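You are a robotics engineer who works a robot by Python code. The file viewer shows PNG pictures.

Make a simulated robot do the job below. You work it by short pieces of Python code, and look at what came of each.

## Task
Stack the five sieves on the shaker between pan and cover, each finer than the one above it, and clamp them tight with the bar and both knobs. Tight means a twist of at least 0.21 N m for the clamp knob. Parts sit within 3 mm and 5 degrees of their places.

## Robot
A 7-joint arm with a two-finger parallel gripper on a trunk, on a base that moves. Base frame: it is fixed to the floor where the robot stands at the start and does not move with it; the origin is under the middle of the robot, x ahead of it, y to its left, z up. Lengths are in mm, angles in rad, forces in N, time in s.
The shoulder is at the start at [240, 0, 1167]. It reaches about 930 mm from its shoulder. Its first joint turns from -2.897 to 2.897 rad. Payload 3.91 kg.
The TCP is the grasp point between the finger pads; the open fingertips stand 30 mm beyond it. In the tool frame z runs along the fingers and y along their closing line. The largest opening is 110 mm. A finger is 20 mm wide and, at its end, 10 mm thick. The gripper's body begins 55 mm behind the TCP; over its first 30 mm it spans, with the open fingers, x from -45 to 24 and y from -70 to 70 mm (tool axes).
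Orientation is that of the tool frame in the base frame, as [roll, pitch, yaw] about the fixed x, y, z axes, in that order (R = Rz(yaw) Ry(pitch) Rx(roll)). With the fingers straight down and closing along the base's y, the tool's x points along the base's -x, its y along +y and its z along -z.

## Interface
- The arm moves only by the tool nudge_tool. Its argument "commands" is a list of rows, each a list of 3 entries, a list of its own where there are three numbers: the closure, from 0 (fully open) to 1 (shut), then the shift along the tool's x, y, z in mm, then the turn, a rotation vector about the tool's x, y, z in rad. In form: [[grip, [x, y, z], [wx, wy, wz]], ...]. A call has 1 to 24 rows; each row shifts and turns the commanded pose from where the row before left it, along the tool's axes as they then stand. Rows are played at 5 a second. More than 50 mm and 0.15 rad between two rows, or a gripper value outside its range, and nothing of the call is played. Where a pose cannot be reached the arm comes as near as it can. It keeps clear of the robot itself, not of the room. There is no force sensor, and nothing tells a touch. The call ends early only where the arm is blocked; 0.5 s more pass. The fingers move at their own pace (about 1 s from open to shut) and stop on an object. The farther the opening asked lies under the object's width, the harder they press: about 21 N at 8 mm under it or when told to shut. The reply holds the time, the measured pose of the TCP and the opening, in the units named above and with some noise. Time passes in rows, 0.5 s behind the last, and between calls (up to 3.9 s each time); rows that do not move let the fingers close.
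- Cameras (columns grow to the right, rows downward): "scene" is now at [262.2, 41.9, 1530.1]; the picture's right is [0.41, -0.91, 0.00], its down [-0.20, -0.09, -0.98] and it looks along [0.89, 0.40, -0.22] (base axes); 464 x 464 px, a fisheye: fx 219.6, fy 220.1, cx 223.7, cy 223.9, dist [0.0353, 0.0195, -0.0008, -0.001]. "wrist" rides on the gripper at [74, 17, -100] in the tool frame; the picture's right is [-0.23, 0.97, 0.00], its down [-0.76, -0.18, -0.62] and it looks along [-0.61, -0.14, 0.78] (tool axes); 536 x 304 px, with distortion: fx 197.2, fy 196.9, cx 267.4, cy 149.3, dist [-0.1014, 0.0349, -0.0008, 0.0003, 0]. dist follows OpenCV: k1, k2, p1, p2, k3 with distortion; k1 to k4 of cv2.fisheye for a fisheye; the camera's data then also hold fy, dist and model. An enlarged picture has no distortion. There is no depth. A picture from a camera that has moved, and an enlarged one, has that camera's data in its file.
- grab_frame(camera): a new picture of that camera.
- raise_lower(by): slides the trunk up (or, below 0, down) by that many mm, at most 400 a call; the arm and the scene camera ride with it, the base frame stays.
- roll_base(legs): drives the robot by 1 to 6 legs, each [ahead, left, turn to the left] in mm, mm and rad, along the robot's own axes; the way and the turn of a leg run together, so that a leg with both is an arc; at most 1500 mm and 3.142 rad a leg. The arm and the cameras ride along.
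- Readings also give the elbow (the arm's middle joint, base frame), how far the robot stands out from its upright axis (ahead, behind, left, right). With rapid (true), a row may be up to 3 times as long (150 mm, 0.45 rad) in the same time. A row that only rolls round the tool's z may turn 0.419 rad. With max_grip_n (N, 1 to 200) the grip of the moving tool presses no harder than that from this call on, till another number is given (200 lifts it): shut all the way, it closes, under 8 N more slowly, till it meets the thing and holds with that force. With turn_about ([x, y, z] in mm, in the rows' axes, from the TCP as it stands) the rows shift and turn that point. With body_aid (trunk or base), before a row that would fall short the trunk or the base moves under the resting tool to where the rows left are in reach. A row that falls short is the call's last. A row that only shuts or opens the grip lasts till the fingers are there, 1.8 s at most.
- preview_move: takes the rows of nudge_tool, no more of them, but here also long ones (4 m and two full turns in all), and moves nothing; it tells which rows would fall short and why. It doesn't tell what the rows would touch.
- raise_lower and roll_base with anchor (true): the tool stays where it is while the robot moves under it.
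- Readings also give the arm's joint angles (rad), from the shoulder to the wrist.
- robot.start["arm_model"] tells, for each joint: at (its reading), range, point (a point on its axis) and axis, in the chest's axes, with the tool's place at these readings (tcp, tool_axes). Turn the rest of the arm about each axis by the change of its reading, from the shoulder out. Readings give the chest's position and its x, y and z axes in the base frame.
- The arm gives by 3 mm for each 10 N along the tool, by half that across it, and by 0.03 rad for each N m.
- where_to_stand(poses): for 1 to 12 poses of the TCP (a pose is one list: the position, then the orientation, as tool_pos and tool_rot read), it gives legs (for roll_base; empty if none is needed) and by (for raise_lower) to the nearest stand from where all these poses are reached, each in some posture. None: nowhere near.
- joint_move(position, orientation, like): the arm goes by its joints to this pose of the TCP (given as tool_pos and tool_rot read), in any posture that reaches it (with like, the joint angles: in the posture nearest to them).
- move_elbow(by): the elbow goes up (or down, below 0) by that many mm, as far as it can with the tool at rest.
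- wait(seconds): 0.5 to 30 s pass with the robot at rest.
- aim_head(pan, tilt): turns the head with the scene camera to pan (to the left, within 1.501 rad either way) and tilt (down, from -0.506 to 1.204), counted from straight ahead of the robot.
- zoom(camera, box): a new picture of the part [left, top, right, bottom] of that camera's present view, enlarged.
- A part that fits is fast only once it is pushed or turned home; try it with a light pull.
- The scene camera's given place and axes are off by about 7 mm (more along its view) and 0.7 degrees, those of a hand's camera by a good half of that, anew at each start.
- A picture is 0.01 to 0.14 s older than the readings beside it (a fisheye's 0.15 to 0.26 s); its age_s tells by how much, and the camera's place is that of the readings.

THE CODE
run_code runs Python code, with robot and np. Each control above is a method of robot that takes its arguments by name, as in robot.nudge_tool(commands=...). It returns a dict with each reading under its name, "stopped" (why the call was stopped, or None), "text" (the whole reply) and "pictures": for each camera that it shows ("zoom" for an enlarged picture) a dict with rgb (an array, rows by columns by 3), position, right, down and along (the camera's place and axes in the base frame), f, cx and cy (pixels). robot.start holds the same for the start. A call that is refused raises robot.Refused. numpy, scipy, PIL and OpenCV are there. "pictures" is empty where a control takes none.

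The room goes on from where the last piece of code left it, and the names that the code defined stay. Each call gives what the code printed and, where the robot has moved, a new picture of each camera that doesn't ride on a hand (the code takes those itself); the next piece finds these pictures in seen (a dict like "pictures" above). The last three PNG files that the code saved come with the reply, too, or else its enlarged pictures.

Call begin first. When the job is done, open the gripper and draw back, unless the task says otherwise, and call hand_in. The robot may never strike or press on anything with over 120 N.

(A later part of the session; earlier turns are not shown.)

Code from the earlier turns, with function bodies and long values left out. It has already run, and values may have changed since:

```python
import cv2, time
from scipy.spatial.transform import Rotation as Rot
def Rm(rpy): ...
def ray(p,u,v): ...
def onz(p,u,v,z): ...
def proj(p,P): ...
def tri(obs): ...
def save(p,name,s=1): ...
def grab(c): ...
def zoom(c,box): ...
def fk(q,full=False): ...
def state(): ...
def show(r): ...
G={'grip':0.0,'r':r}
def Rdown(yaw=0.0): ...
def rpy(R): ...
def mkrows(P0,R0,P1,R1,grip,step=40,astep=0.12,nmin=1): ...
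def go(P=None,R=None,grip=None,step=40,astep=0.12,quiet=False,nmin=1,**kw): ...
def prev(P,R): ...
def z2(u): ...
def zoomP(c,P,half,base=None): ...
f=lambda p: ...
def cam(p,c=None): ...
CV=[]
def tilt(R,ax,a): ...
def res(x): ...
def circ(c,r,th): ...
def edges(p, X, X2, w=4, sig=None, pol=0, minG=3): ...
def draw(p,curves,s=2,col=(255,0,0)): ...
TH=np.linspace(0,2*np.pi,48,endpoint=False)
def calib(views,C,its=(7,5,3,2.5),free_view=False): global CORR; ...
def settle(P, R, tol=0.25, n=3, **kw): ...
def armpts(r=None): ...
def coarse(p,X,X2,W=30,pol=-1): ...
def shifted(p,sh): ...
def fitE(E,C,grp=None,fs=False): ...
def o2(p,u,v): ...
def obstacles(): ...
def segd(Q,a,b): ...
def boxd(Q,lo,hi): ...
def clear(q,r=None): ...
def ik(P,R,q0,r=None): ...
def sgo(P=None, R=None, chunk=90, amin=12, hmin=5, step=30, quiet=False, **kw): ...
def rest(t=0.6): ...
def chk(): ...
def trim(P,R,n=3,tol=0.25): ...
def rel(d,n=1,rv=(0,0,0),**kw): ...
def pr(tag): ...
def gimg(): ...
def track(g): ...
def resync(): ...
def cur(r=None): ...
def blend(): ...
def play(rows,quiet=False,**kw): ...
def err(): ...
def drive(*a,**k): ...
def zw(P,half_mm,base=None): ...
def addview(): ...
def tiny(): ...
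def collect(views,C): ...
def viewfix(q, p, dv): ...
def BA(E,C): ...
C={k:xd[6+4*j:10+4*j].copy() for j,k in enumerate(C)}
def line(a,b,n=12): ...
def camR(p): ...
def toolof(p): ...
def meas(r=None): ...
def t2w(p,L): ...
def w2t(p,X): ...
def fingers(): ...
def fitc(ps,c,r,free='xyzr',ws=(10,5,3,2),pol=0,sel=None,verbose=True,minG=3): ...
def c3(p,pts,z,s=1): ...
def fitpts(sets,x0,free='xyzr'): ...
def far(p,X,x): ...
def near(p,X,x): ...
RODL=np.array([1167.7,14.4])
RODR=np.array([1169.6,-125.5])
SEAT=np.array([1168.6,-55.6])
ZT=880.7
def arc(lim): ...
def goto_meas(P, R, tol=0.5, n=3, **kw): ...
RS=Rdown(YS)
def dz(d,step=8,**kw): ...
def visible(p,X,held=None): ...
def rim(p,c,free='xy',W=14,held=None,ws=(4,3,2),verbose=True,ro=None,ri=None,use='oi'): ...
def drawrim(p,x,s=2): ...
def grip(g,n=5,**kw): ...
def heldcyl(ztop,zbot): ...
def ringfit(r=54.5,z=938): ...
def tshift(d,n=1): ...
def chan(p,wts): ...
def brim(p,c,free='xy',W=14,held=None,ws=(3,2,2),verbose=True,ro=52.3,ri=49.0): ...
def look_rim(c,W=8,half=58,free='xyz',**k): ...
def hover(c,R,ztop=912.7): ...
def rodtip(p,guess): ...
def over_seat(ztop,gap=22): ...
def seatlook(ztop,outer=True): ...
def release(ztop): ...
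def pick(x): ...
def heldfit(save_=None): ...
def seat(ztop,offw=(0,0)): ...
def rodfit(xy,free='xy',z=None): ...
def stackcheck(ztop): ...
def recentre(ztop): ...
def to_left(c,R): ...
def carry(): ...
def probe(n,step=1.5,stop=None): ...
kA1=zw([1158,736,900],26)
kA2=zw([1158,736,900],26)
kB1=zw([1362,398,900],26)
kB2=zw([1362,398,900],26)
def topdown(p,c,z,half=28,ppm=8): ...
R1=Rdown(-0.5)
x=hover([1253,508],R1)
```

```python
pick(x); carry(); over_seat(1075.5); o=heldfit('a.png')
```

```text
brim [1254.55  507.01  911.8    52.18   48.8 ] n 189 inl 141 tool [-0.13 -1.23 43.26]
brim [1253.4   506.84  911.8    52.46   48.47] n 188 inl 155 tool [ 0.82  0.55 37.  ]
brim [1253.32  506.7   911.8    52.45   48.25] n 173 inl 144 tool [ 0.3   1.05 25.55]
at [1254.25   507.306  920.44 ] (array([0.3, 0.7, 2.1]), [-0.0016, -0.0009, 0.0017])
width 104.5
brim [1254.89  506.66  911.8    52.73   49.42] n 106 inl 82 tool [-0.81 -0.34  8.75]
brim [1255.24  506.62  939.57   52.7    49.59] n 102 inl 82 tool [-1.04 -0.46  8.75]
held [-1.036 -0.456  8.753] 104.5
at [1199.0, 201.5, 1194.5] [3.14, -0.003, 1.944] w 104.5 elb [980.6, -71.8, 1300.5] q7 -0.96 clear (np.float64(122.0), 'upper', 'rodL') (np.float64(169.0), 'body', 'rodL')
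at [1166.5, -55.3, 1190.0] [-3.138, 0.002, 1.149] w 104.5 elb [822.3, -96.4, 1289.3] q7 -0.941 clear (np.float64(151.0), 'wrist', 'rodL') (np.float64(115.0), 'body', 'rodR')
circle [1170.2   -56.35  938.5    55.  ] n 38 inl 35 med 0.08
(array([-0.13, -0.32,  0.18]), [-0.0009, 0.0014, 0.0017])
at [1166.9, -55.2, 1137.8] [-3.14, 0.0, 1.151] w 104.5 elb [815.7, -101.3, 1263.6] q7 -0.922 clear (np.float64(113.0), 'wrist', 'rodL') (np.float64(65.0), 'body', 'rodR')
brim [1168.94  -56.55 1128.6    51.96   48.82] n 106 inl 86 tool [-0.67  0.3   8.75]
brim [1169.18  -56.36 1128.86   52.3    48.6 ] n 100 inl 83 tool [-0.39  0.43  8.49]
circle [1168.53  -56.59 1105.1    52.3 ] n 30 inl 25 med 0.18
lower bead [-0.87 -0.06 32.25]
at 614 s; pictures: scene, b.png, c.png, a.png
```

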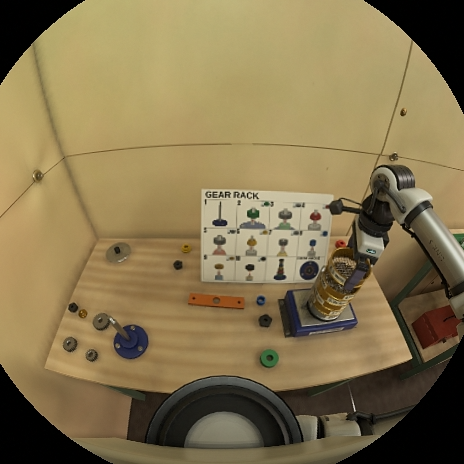

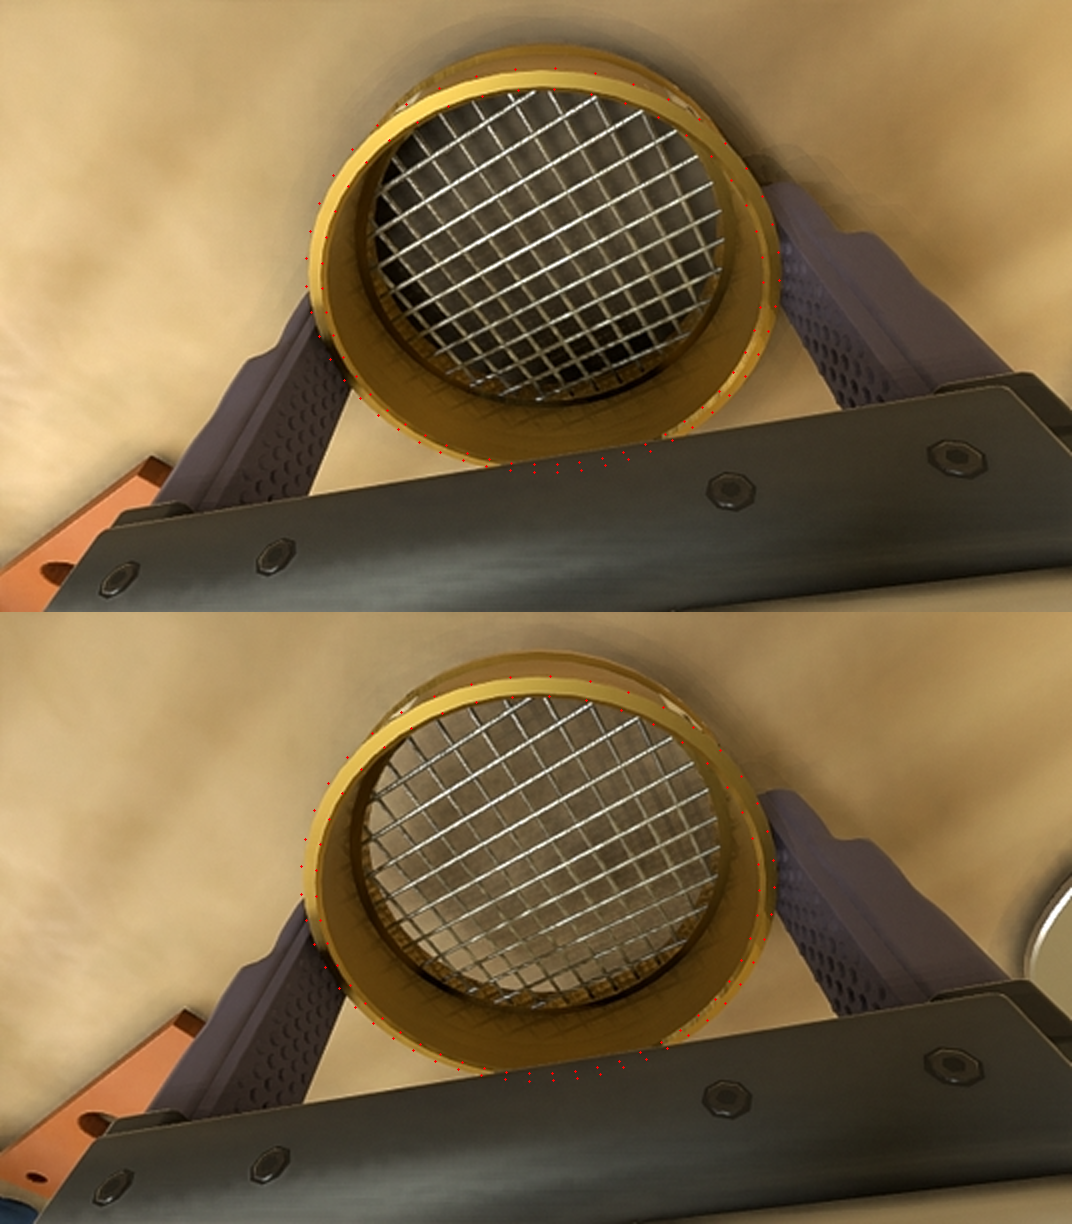

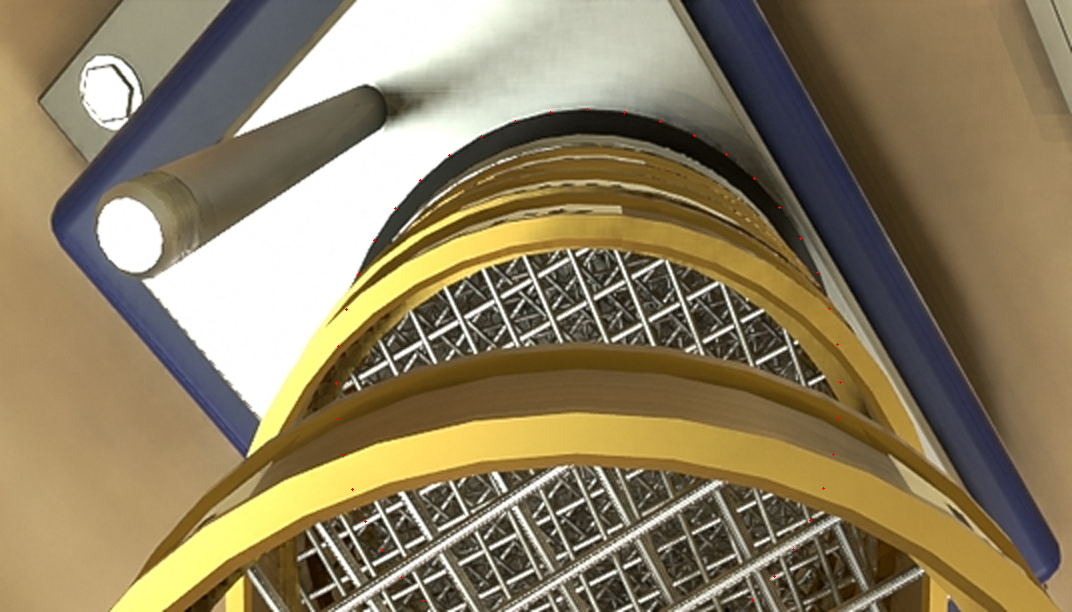

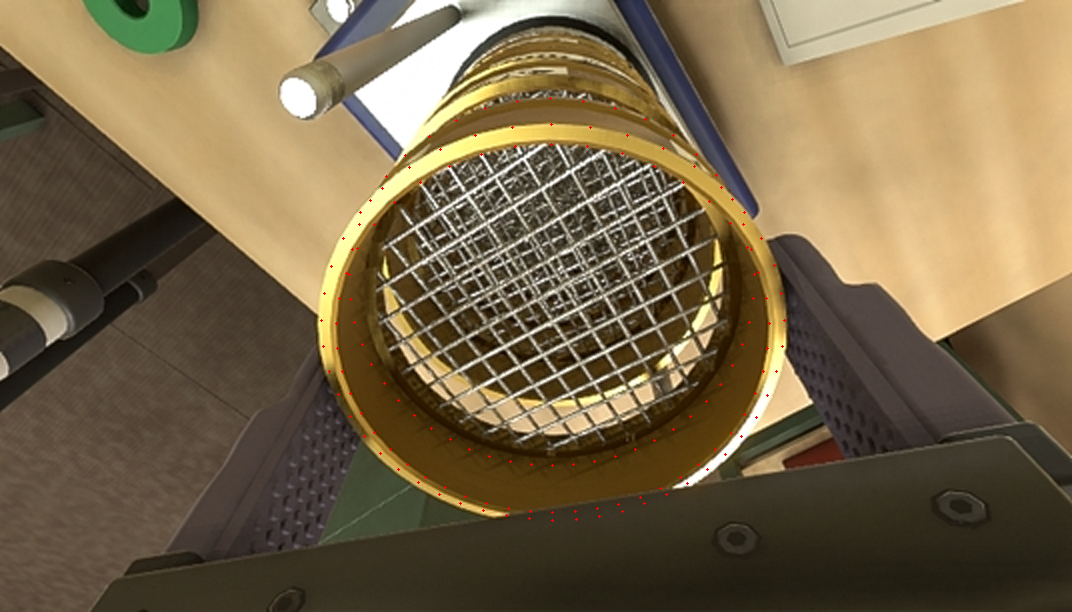

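```python
G['held']=np.array([-0.6,0,8.5])
LOFF=np.array([0.85,-70.0])
_seatlook=seatlook
def seatlook(ztop,outer=False):
    p,l=rodfit(RODL); t=w2t(p,[*(l[:2]+LOFF),ztop]); t2=_seatlook(ztop,False)[0]; print('by rod',t.round(2)); return [t]
ok=seat(1075.3,(-0.3,-0.5)); print(ok)
```

```text
circle [1167.91   14.4  1126.      2.97] n 120 inl 120 med 0.01
circle [1168.51  -55.28  938.5    55.  ] n 41 inl 40 med 0.08
targets in tool [[0.31, -0.6, 62.05]] held [-0.6  0.   8.5]
by rod [ 0.12 -0.24 62.05]
circle [1167.78   14.63 1126.      2.98] n 120 inl 120 med 0.01
circle [1168.3   -55.14  938.5    55.  ] n 42 inl 40 med 0.1
targets in tool [[0.31, 0.89, 45.12]] held [-0.6  0.   8.5]
by rod [ 0.24  1.28 45.12]
circle [1167.06   14.97 1126.      3.  ] n 120 inl 120 med 0.01
circle [1167.92  -54.63  938.5    55.  ] n 42 inl 37 med 0.09
targets in tool [[0.88, -0.68, 45.23]] held [-0.6  0.   8.5]
by rod [ 0.51 -0.53 45.23]
circle [1167.38   15.18 1126.      2.98] n 120 inl 120 med 0.01
circle [1168.    -54.55  938.5    55.  ] n 42 inl 39 med 0.11
targets in tool [[-0.16, -0.28, 44.69]] held [-0.6  0.   8.5]
by rod [-0.31  0.05 44.69]
[(1117.2, 1.4), (1114.4, -0.0), (1113.0, 0.2), (1111.2, -0.1), (1109.5, -0.1), (1109.0, 1.0), (1108.8, 2.4)] [1169.139  -55.294 1108.775] (array([-0.4, -0.2,  2.3]), [0.0021, -0.0016, -0.0006])
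expected 1108.1
True
at 626 s; pictures: scene, b.png, a.png
```

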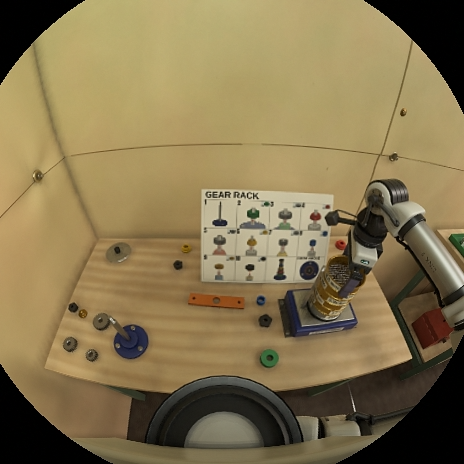

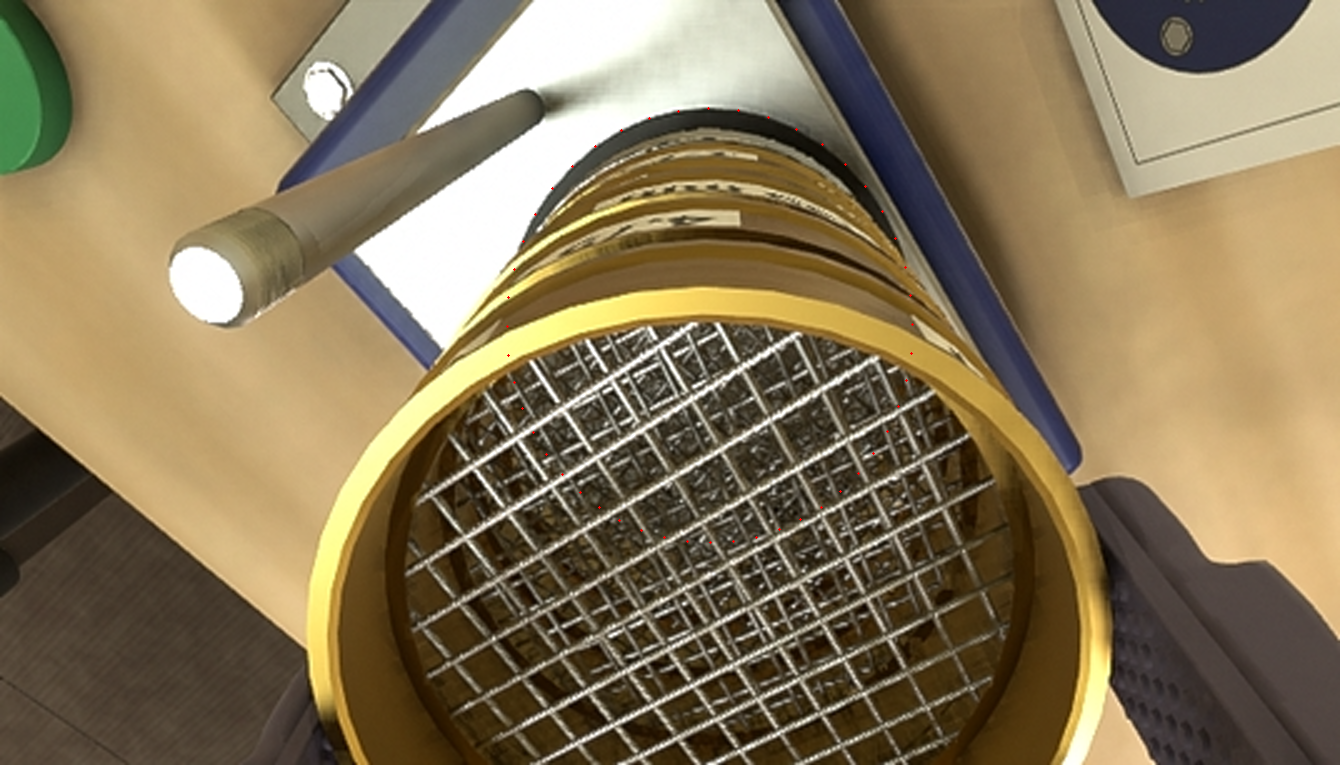

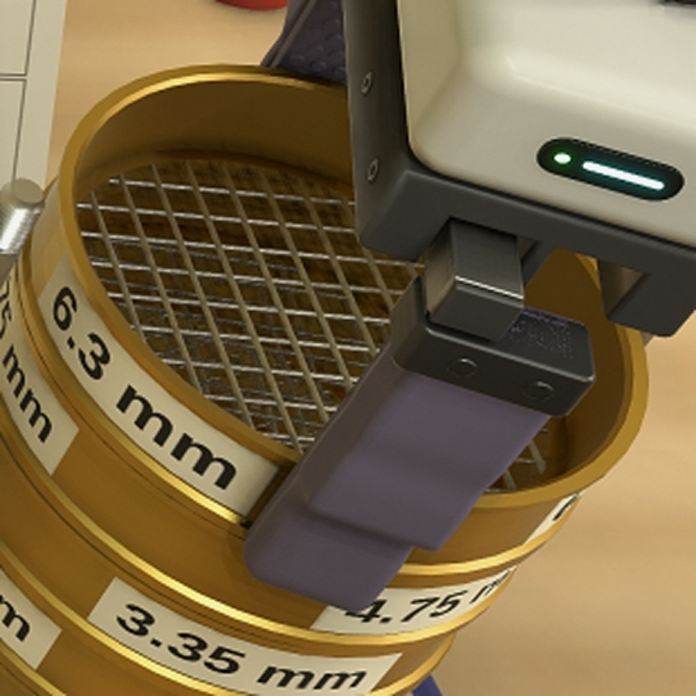

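```python
recentre(1075.3); release(1101.3); stackcheck(1100.8)
# side view of the stack from the left front
sgo([1080,150,1200],Rdown(-0.9),quiet=True); chk()
def Rlook(az,pitch):  # fingers point along azimuth az, pitched up from straight down
    return Rot.from_euler('z',az).as_matrix()@tilt(Rdown(0),[0,1,0],-pitch)
Rv=Rlook(-1.0,0.95)
sgo([1075,100,1085],Rv); rest(); 
if not G['bad']:
    blend(); sv=zw([*SEAT,1025],105); save(cv2.rotate(sv['rgb'],cv2.ROTATE_180),'a.png',2.8)
```

```text
circle [1168.84   14.79 1126.      2.97] n 120 inl 120 med 0.01
circle [1169.36  -54.92  938.5    55.  ] n 42 inl 39 med 0.11
targets in tool [[0.35, 0.11, 33.43]] held [-0.6  0.   8.5]
by rod [ 0.22  0.54 33.43]
circle [1167.96   14.41 1126.      2.96] n 120 inl 120 med 0.01
circle [1168.09  -55.4   938.5    55.  ] n 42 inl 39 med 0.11
targets in tool [[-1.04, -0.5, 33.23]] held [-0.6  0.   8.5]
by rod [-0.92  0.24 33.23]
[1168.998  -54.674 1108.446] (array([-1.3, -0.2,  2. ]), [0.0009, 0.0005, 0.0006])
width 110.1
brim [1169.08  -55.91 1103.25   52.3    49.  ] n 170 inl 137 tool [-2.32  0.46 47.55]
circle [1167.76  -55.54  938.5    55.  ] n 42 inl 38 med 0.1
top rim off ring [ 1.32 -0.37] z 1103.2
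circle [1168.21   15.93 1126.      3.01] n 120 inl 120 med 0.01
circle [1169.79 -124.4  1126.      3.03] n 120 inl 120 med 0.01
brim [1169.19  -54.92 1100.8    52.29   49.57] n 166 inl 126 tool [-1.92 -0.01 94.37]
rods [1168.209   15.934] [1169.788 -124.401] 140.3440321080912 top rim off rods [ 0.2  -0.69]
GUARD [1077.5  125.  1142.5] 4.096600505920467 (np.float64(201.0), 'wrist', 'rodL') (np.float64(155.0), 'body', 'rodL') [ 1.75  1.86 -0.83  2.57 -1.09  1.79 -1.29]
at 639 s; pictures: scene, b.png, a.png, c.png
```

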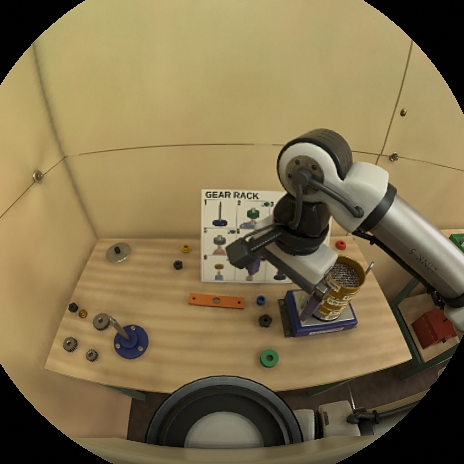

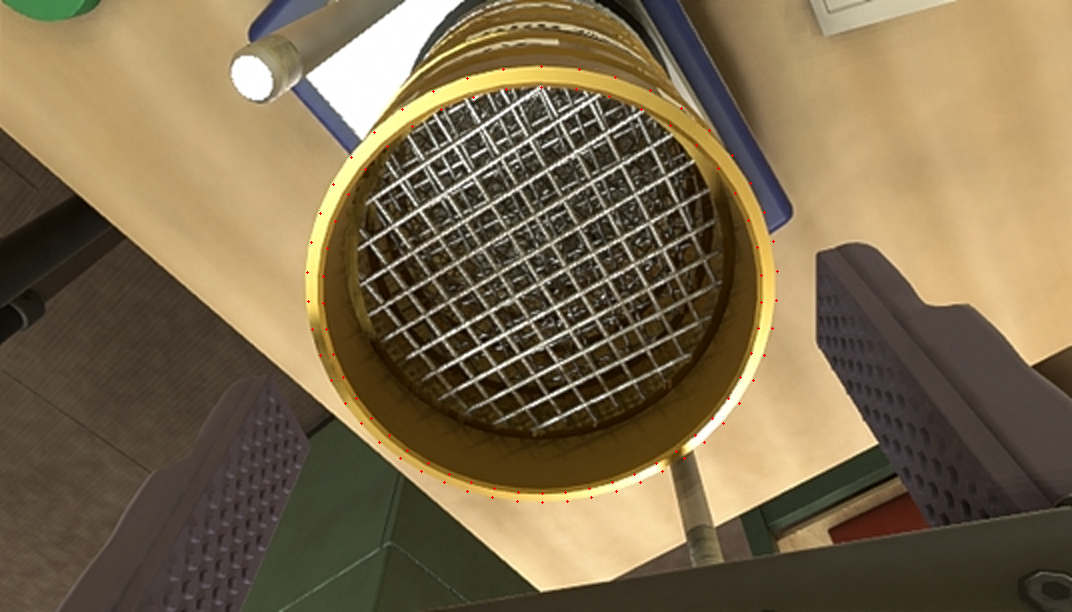

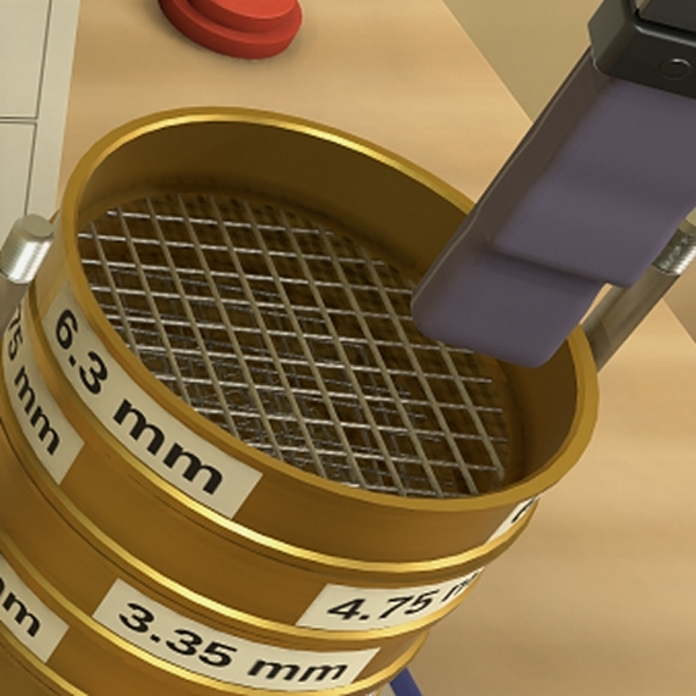

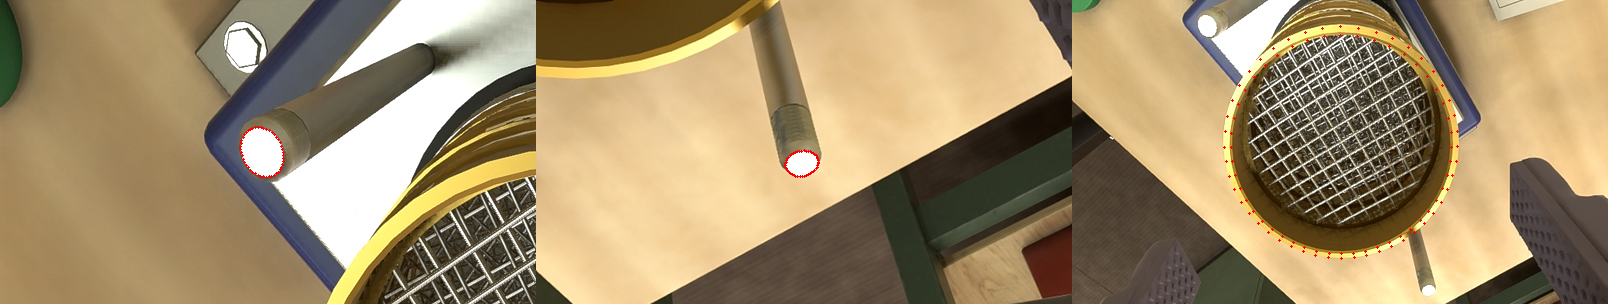

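```python
G['bad']=False
sgo([1200,250,1195],Rdown(-0.9),quiet=True); chk()
drive(628,295); chk()
R1=Rdown(-0.1)
sgo([1330,600,1190],R1); chk()
CVW=[]
for P in ([1350,640,1040],[1424,655,1000],[1424,655,965]):
    sgo(P,R1); chk(); rest(); blend(); CVW.append(zw([1424,655,892],62))
save(np.vstack([cv2.resize(p['rgb'],None,fx=1.7,fy=1.7,interpolation=cv2.INTER_CUBIC) for p in CVW]),'a.png')
```

```text
t 642.9 pos [1208.9, 301.8, 1194.5] rot [3.141, 0.0, 2.24] w 110.1 q [1.194, 1.969, -1.089, 2.129, -0.974, 1.726, -1.159] elb [1019.6, 2.2, 1324.1] base [631.4, 294.3, 0.0] trunk [-684.0, -2.0] stopped None
at [1330.0, 600.1, 1195.0] [-3.137, -0.002, 3.04] w 110.1 elb [1206.4, 275.1, 1306.0] q7 -1.745 clear (np.float64(131.0), 'fore', 'wallB') (np.float64(115.0), 'body', 'wallL')
at [1347.4, 640.0, 1044.9] [-3.139, 0.0, 3.04] w 110.1 elb [1226.0, 301.3, 1232.3] q7 -1.719 clear (np.float64(101.0), 'wrist', 'wallL') (np.float64(75.0), 'body', 'wallL')
at [1424.4, 655.2, 1001.1] [-3.139, -0.004, 3.04] w 110.1 elb [1225.6, 352.2, 1203.3] q7 -1.958 clear (np.float64(37.0), 'fore', 'wallB') (np.float64(31.0), 'body', 'wallB')
at [1424.0, 656.4, 964.7] [-3.139, 0.0, 3.04] w 110.1 elb [1225.4, 354.9, 1182.4] q7 -1.951 clear (np.float64(37.0), 'fore', 'wallB') (np.float64(31.0), 'body', 'wallB')
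at 654 s; pictures: scene, a.png
```

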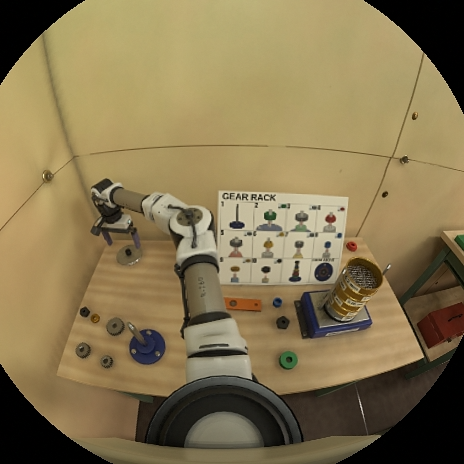

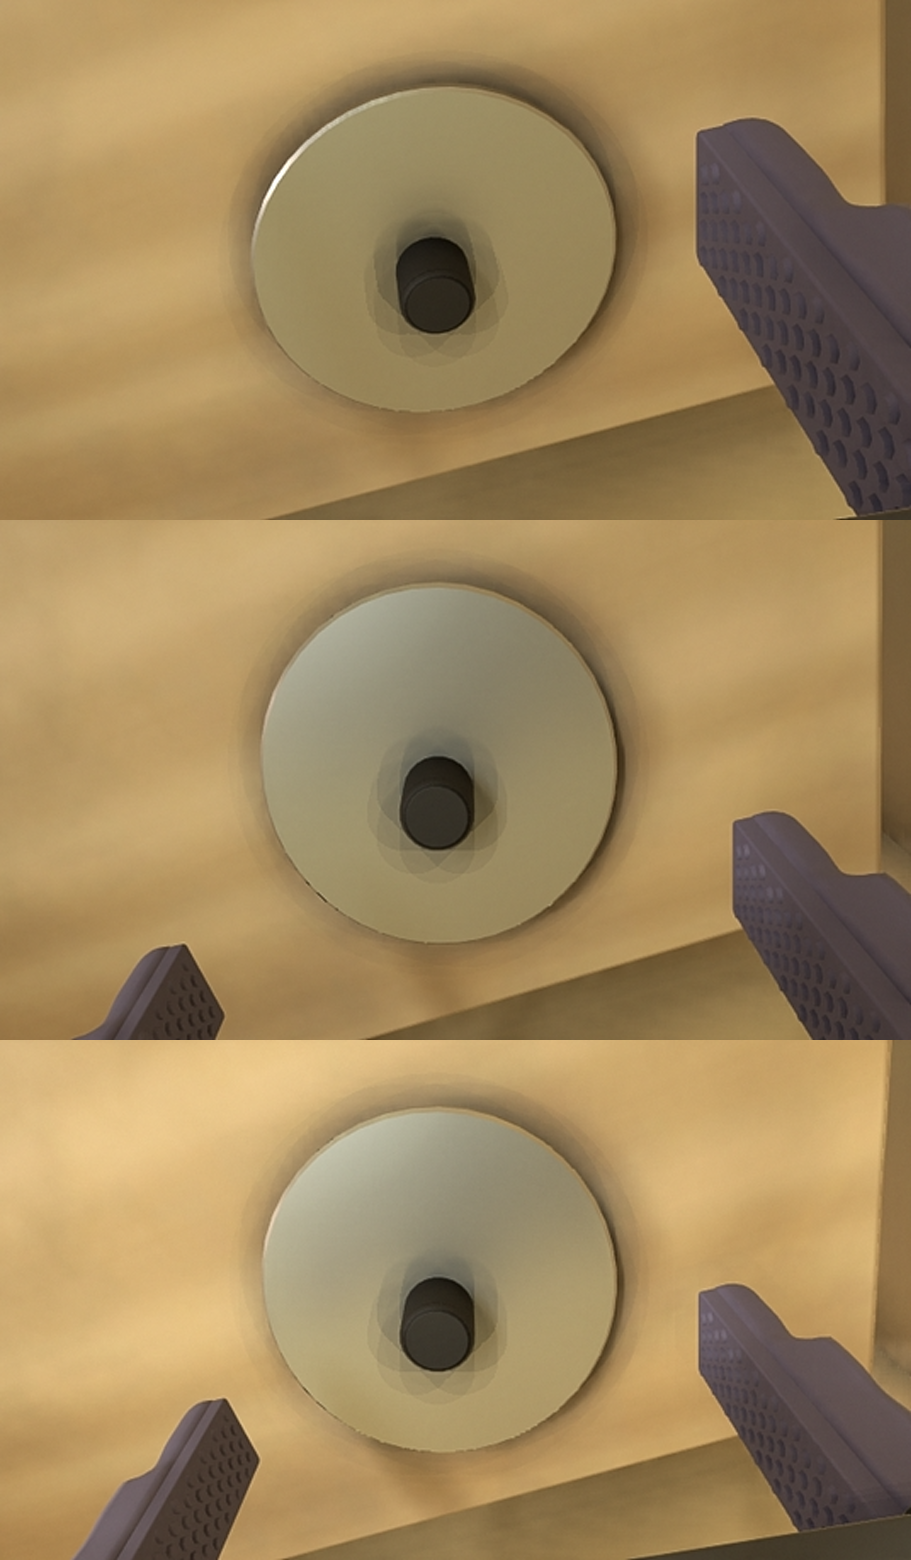

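```python
nearr=lambda k: (lambda p,X,x:~arc(-k)(p,X,x))
c0=c3(CVW[2],[(262,1265-1040),(617,1275-1040),(437,1106-1040),(437,1451-1040)],889.5,1.7); print(c0)
disc=fitc(CVW,c0[:3],c0[3],ws=(5,3,2))
foot=fitc(CVW,disc[:3],10.5,ws=(5,3,2),pol=-1,sel=nearr(2))
top=fitc(CVW,[*disc[:2],disc[2]+17],10,ws=(6,3,2),pol=-1,sel=arc(2))
save(np.vstack([draw(p,[circ(x[:3],x[3],TH) for x in (disc,foot,top)],2) for p in CVW[::2]]),'a.png')
# table's left and back edges
print([onz(cam(CVW[i]),u/1.7,v/1.7,ZT).round(1) for i,u,v in ((0,882,100),(1,880,200),(2,880,200),(0,500,458),(1,600,455))])
```

```text
[1422.728  650.188  889.5     51.768]
circle [1420.96  651.01  893.52   50.72] n 360 inl 222 med 0.19
circle [1420.71  650.92  895.89   10.04] n 158 inl 155 med 0.12
circle [1420.25  651.05  914.17    9.87] n 158 inl 158 med 0.04
[array([1420.1,  776. ,  880.7]), array([1448.7,  776.1,  880.7]), array([1449.1,  775.8,  880.7]), array([1508.1,  653.3,  880.7]), array([1508.3,  681.4,  880.7])]
at 654 s; pictures: a.png
```

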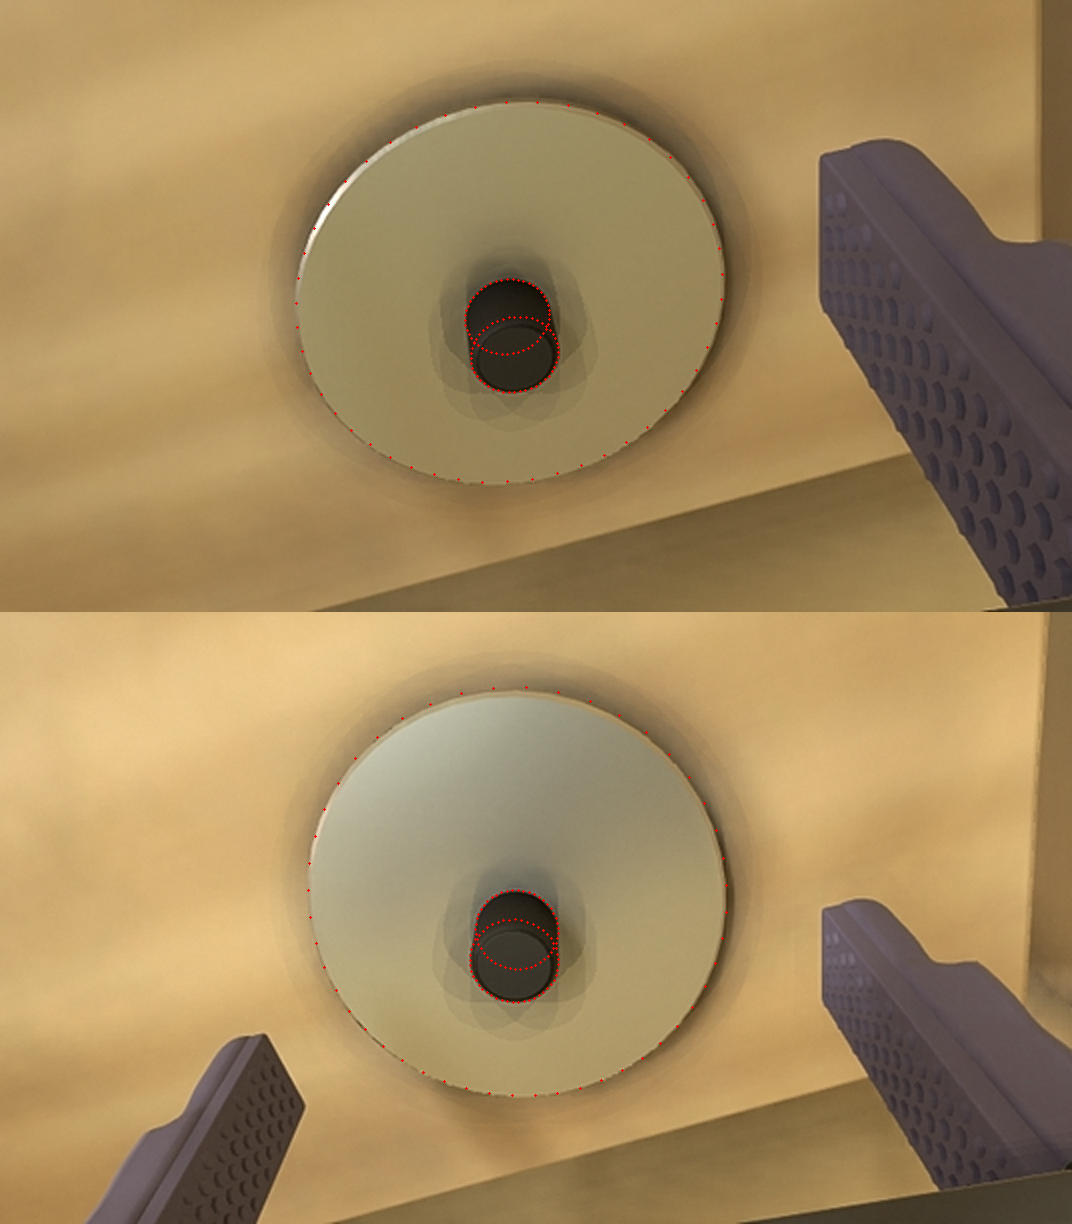

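```python
def g4w(w): return float(np.clip(1-w/110,0,1))
def handle(c,zf):
    p=zw([c[0],c[1],zf+8],22)
    ft=fitc([p],[c[0],c[1],zf],10.1,free='xy',ws=(12,5,2),pol=-1,sel=lambda p,X,x:nearr(2)(p,X,x)&visible(p,X))
    print('foot in tool',w2t(p,ft[:3]).round(2)); return p,ft
grip(g4w(50),4)
p,ft=handle([1421.3,650.8],893); t=w2t(p,ft[:3]); tshift([t[0],t[1],t[2]-38],4); chk(); rest(); blend()
p,ft=handle(ft,893); t=w2t(p,ft[:3]); tshift([t[0],t[1],0]); rest()
probe(12,1.6,stop=2.0); print('tips',meas()[0][2]-30)
p,ft=handle(ft,meas()[0][2]-30); save(draw(p,[circ(ft[:3],ft[3],TH)],2),'a.png')
```

```text
width 50.2
circle [1422.09  650.4   893.     10.1 ] n 53 inl 53 med 0.03
foot in tool [ 1.13 -5.07 72.55]
circle [1422.48  652.11  893.     10.1 ] n 52 inl 50 med 0.02
foot in tool [-0.32 -0.53 37.51]
[(929.6, 0.7), (929.4, 2.0), (925.6, -0.5), (923.9, -0.3), (924.5, 2.0)] [1422.864  650.542  924.542] (array([0.3, 0.4, 2. ]), [-0.0015, -0.0016, 0.0002])
tips 894.541703392071
circle [1421.45  651.39  894.54   10.1 ] n 52 inl 50 med 0.02
foot in tool [ 1.55  0.75 30.  ]
at 664 s; pictures: scene, a.png
```

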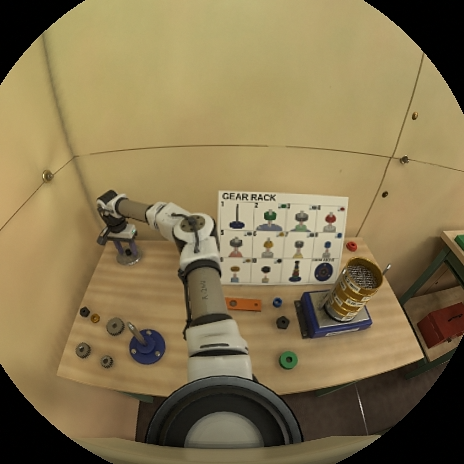

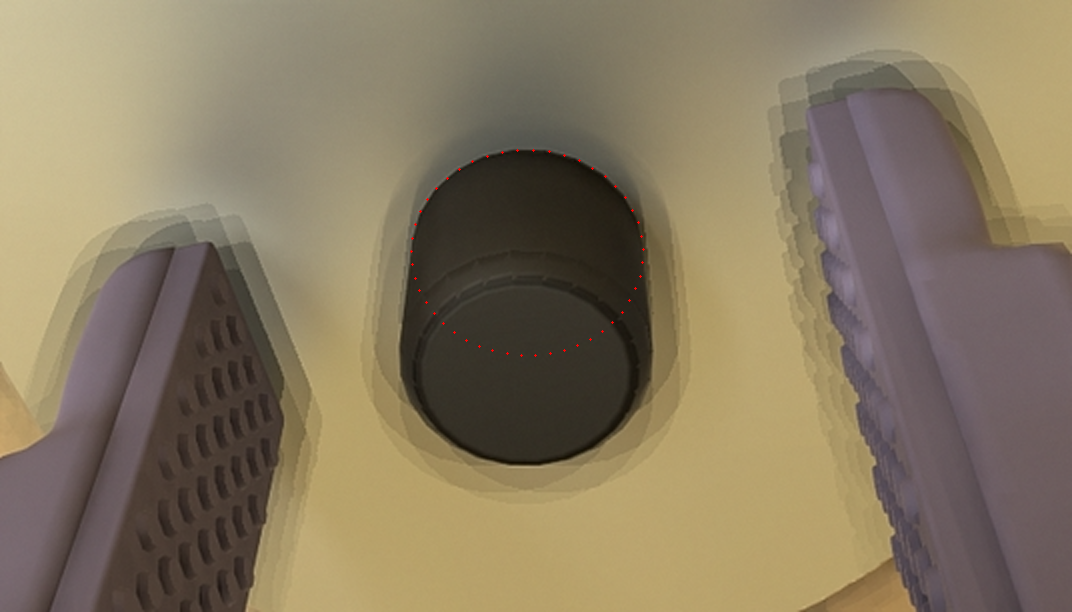

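```python
def touch(nmax=12,step=1.5,log_=True):
    # lower till the camera's pose stays frozen for two steps
    log=[meas()[0]]
    for i in range(nmax):
        dz(-step,2)
        if G['bad']: break
        rest(0.5); log.append(meas()[0])
        if len(log)>=3 and log[-3][2]-log[-1][2]<0.6 and log[-1][2]-cur()[0][2]>2.0: break
        if log[-1][2]-cur()[0][2]>5.5: break
    if log_: print([round(float(l[2]),1) for l in log],meas()[0],err())
    return log[-1]
touch(6)
p,ft=handle(ft,meas()[0][2]-30); save(draw(p,[circ(ft[:3],ft[3],TH)],2),'a.png')
```

```text
[924.5, 923.2, 920.1, 920.2, 920.2] [1422.735  651.654  920.234] (array([0.2, 1.5, 3.7]), [0.0003, 0.0021, -0.0021])
circle [1423.03  650.9   890.23   10.1 ] n 53 inl 53 med 0.06
foot in tool [-0.42 -0.71 30.  ]
at 668 s; pictures: scene, a.png
```

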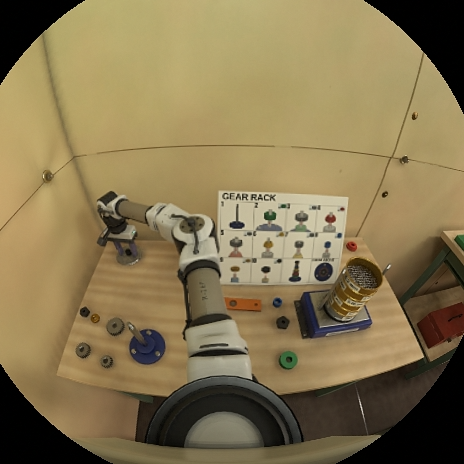

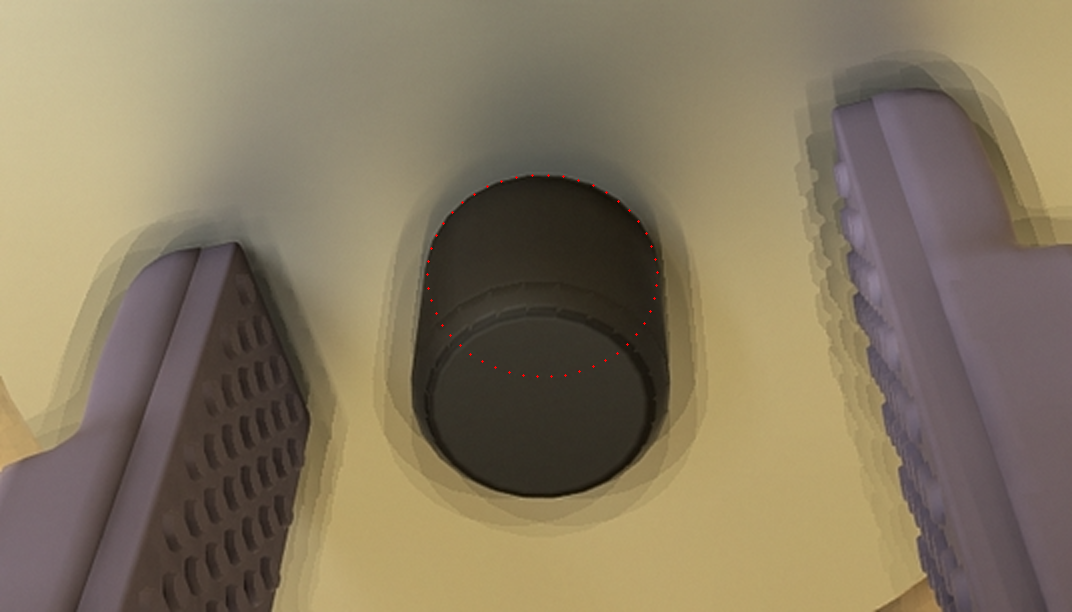

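```python
tshift([-0.4,-0.7,-5.5],2); rest(); zc=meas()[0][2]; print(zc,err())
grip(1.0,6); rest()
p,ft=handle(ft,890.2); 
dz(30,6); chk(); rest(); blend(); print(G['r']['gripper_width'])
def coverfit(zt):
    P,R=meas(); p=zw(P+R@[5,0,zt],56)
    x=fitc([p],P+R@[0,0,zt+0.8],52.2,free='xyr',ws=(6,3,2),sel=lambda p,X,x:visible(p,X)); x2=fitc([p],x[:3],52.2,free='xyz',ws=(3,2),sel=lambda p,X,x:visible(p,X))
    print('disc in tool',w2t(p,x[:3]).round(2),w2t(p,x2[:3]).round(2)); save(draw(p,[circ(x[:3],x[3],TH)],2),'a.png')
    return handle(P+R@[0,0,zt],(P+R@[0,0,zt])[2])
p,ft=coverfit(zc-890.2)
carry()
sgo([*SEAT,1190],RS,step=25); chk(); rest(); blend()
p,ft=coverfit(zc-890.2); G['held']=w2t(p,ft[:3]); pl,l=rodfit(RODL); save(draw(pl,[circ(l[:3],l[3],TH)],2),'b.png')
```

```text
922.8337397445706 (array([1.8, 1. , 0.8]), [-0.0009, 0.0011, -0.0005])
width 19.9
circle [1423.86  650.85  890.2    10.1 ] n 38 inl 38 med 0.03
foot in tool [ 0.83  0.44 32.71]
19.9
circle [1423.01  651.86  919.82   51.66] n 89 inl 80 med 0.09
circle [1423.72  651.59  918.47   52.2 ] n 89 inl 81 med 0.09
disc in tool [ 1.06  0.48 33.43] [ 0.34  0.29 34.79]
circle [1423.21  651.82  920.62   10.1 ] n 36 inl 36 med 0.03
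foot in tool [ 0.87  0.46 32.63]
at [1200.2, 200.8, 1195.0] [-3.142, -0.003, 1.946] w 19.9 elb [950.5, -34.7, 1289.3] q7 -1.096 clear (np.float64(138.0), 'link4', 'rodL') (np.float64(163.0), 'body', 'wallB')
at [1169.2, -55.5, 1189.7] [-3.138, -0.002, 1.154] w 19.9 elb [825.0, -42.2, 1284.4] q7 -1.091 clear (np.float64(154.0), 'wrist', 'rodL') (np.float64(116.0), 'body', 'rodR')
circle [1169.32  -55.71 1156.71   51.13] n 87 inl 87 med 0.06
circle [1168.37  -56.9  1153.94   52.2 ] n 87 inl 87 med 0.06
disc in tool [ 0.42  0.27 33.43] [-1.05 -0.11 36.2 ]
circle [1169.55  -55.65 1157.51   10.1 ] n 30 inl 30 med 0.02
foot in tool [ 0.57  0.46 32.63]
circle [1167.77   14.75 1126.      2.98] n 120 inl 120 med 0.01
at 690 s; pictures: scene, a.png, b.png
```

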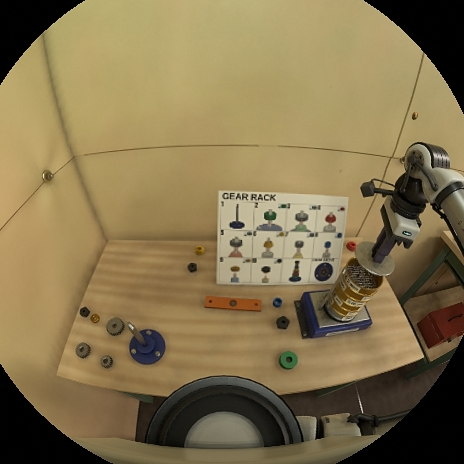

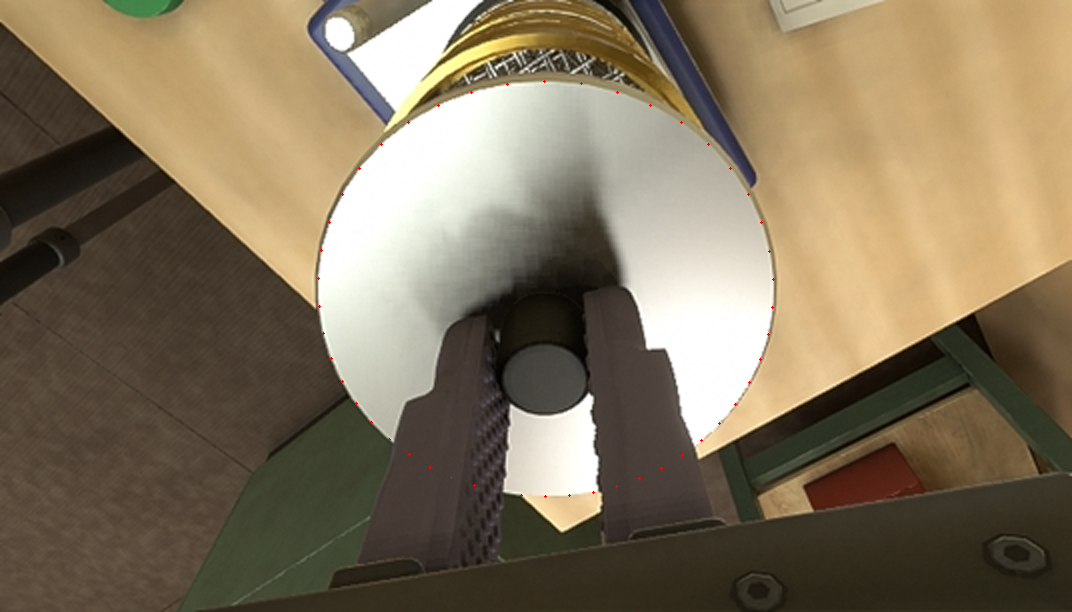

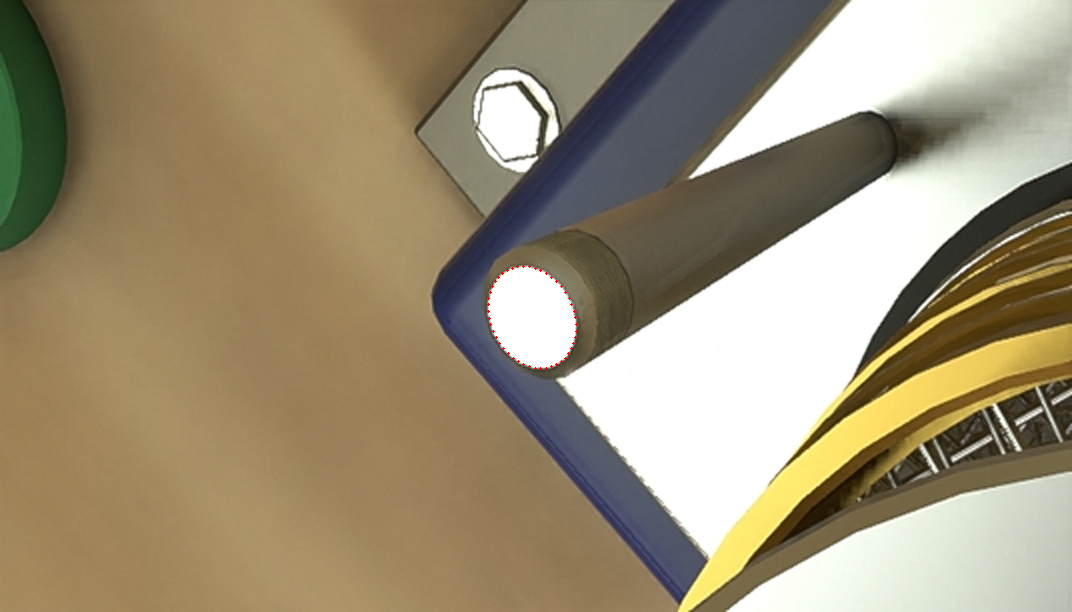

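```python
h=np.array([0.5,0.35]); OFF=np.array([0.2,-0.4])
def rodtarget(z):
    p,l=rodfit(RODL); return w2t(p,[*(l[:2]+LOFF+OFF),z])
t=rodtarget(1102); tshift([*(t[:2]-h),t[2]-47],5); chk(); rest(); blend()
for i in range(5):
    t=rodtarget(1102); print(t)
    if np.linalg.norm(t[:2]-h)<0.6: break
    tshift([*(t[:2]-h),0]); rest()
dz(-3,2); touch(10); print(rodtarget(1102))
save(zoomP('scene',[*SEAT,1095],22),'a.png',2)
```

```text
circle [1167.77   14.75 1126.      2.98] n 120 inl 120 med 0.01
circle [1168.48   12.77 1126.      2.99] n 120 inl 120 med 0.01
[ 0.712 -1.098 47.099]
circle [1168.23   14.59 1126.      2.96] n 120 inl 120 med 0.01
[ 0.325  0.571 45.991]
[1146.5, 1145.2, 1142.4, 1140.9, 1140.9, 1140.1, 1138.6, 1138.6, 1138.6] [1168.713  -55.207 1138.628] (array([1.4, 0.3, 4.7]), [-0.0003, -0.0005, 0.0024])
circle [1168.13   14.36 1126.      2.97] n 120 inl 120 med 0.01
[-0.594  0.773 36.628]
at 702 s; pictures: scene, a.png
```

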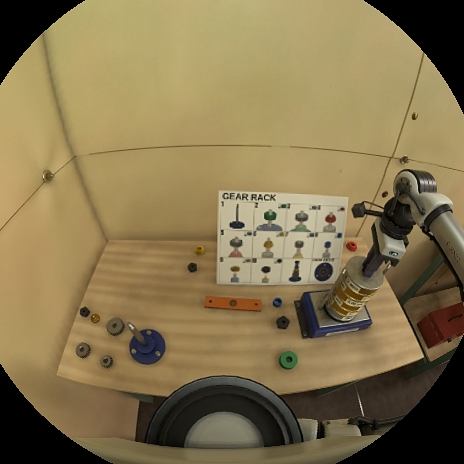

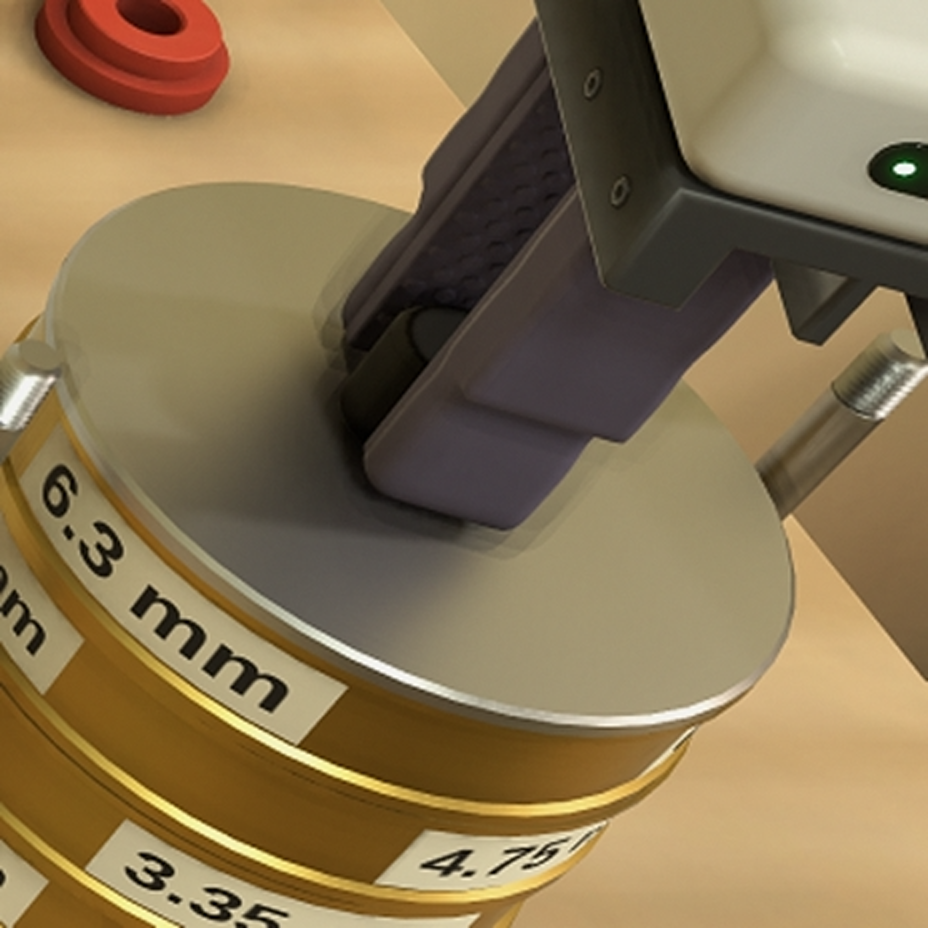

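```python
dz(3.2,2); rest(); OFF=np.zeros(2); t=rodtarget(1106); print(t[:2]-h)
if np.linalg.norm(t[:2]-h)>0.6:
    tshift([*(t[:2]-h),0]); rest(); t=rodtarget(1106); print(t[:2]-h,meas()[0],err())
grip(g4w(50),5); rest()
sgo([*cur()[0][:2],1190],cur()[1],step=10); chk(); rest(); blend()
def topcheck():
    pl,l=rodfit(RODL); pr_,r_=rodfit(RODR); m=(l[:2]+r_[:2])/2
    P,R=meas(); p=zw([*SEAT,1106],56)
    x=fitc([p],[*m,1105.2],51.2,free='xyr',ws=(6,3,2),sel=lambda p,X,x:visible(p,X))
    p2,ft=handle(m,1106)
    print('rods',l[:2],r_[:2],np.linalg.norm(l[:2]-r_[:2]),'disc off',(x[:2]-m).round(2),'handle off',(ft[:2]-m).round(2))
    save(np.vstack([draw(p,[circ(x[:3],x[3],TH)],1.5),draw(p2,[circ(ft[:3],ft[3],TH)],1.5)]),'a.png')
grip(0,5); topcheck()
```

```text
circle [1168.1    14.39 1126.      2.96] n 120 inl 120 med 0.01
[-0.808  0.069]
circle [1168.37   14.94 1126.      2.98] n 120 inl 120 med 0.02
[-0.068  0.316] [1168.428  -55.225 1138.986] (array([1.4, 1. , 1.9]), [0.0002, -0.0007, 0.004])
width 49.8
at [1168.1, -55.3, 1189.6] [-3.141, 0.0, 1.155] w 49.8 elb [820.5, -38.6, 1300.3] q7 -1.11 clear (np.float64(159.0), 'wrist', 'rodR') (np.float64(115.0), 'body', 'rodR')
width 109.9
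circle [1167.53   14.36 1126.      2.99] n 120 inl 120 med 0.01
circle [1169.02 -125.33 1126.      3.03] n 120 inl 120 med 0.02
circle [1167.94  -55.63 1105.2    51.2 ] n 113 inl 112 med 0.06
circle [1168.48  -55.2  1106.     10.1 ] n 37 inl 33 med 0.13
foot in tool [ 0.41 -0.89 83.17]
rods [1167.532   14.359] [1169.016 -125.333] 139.69919005118544 disc off [-0.33 -0.14] handle off [0.2  0.29]
at 711 s; pictures: scene, a.png
```

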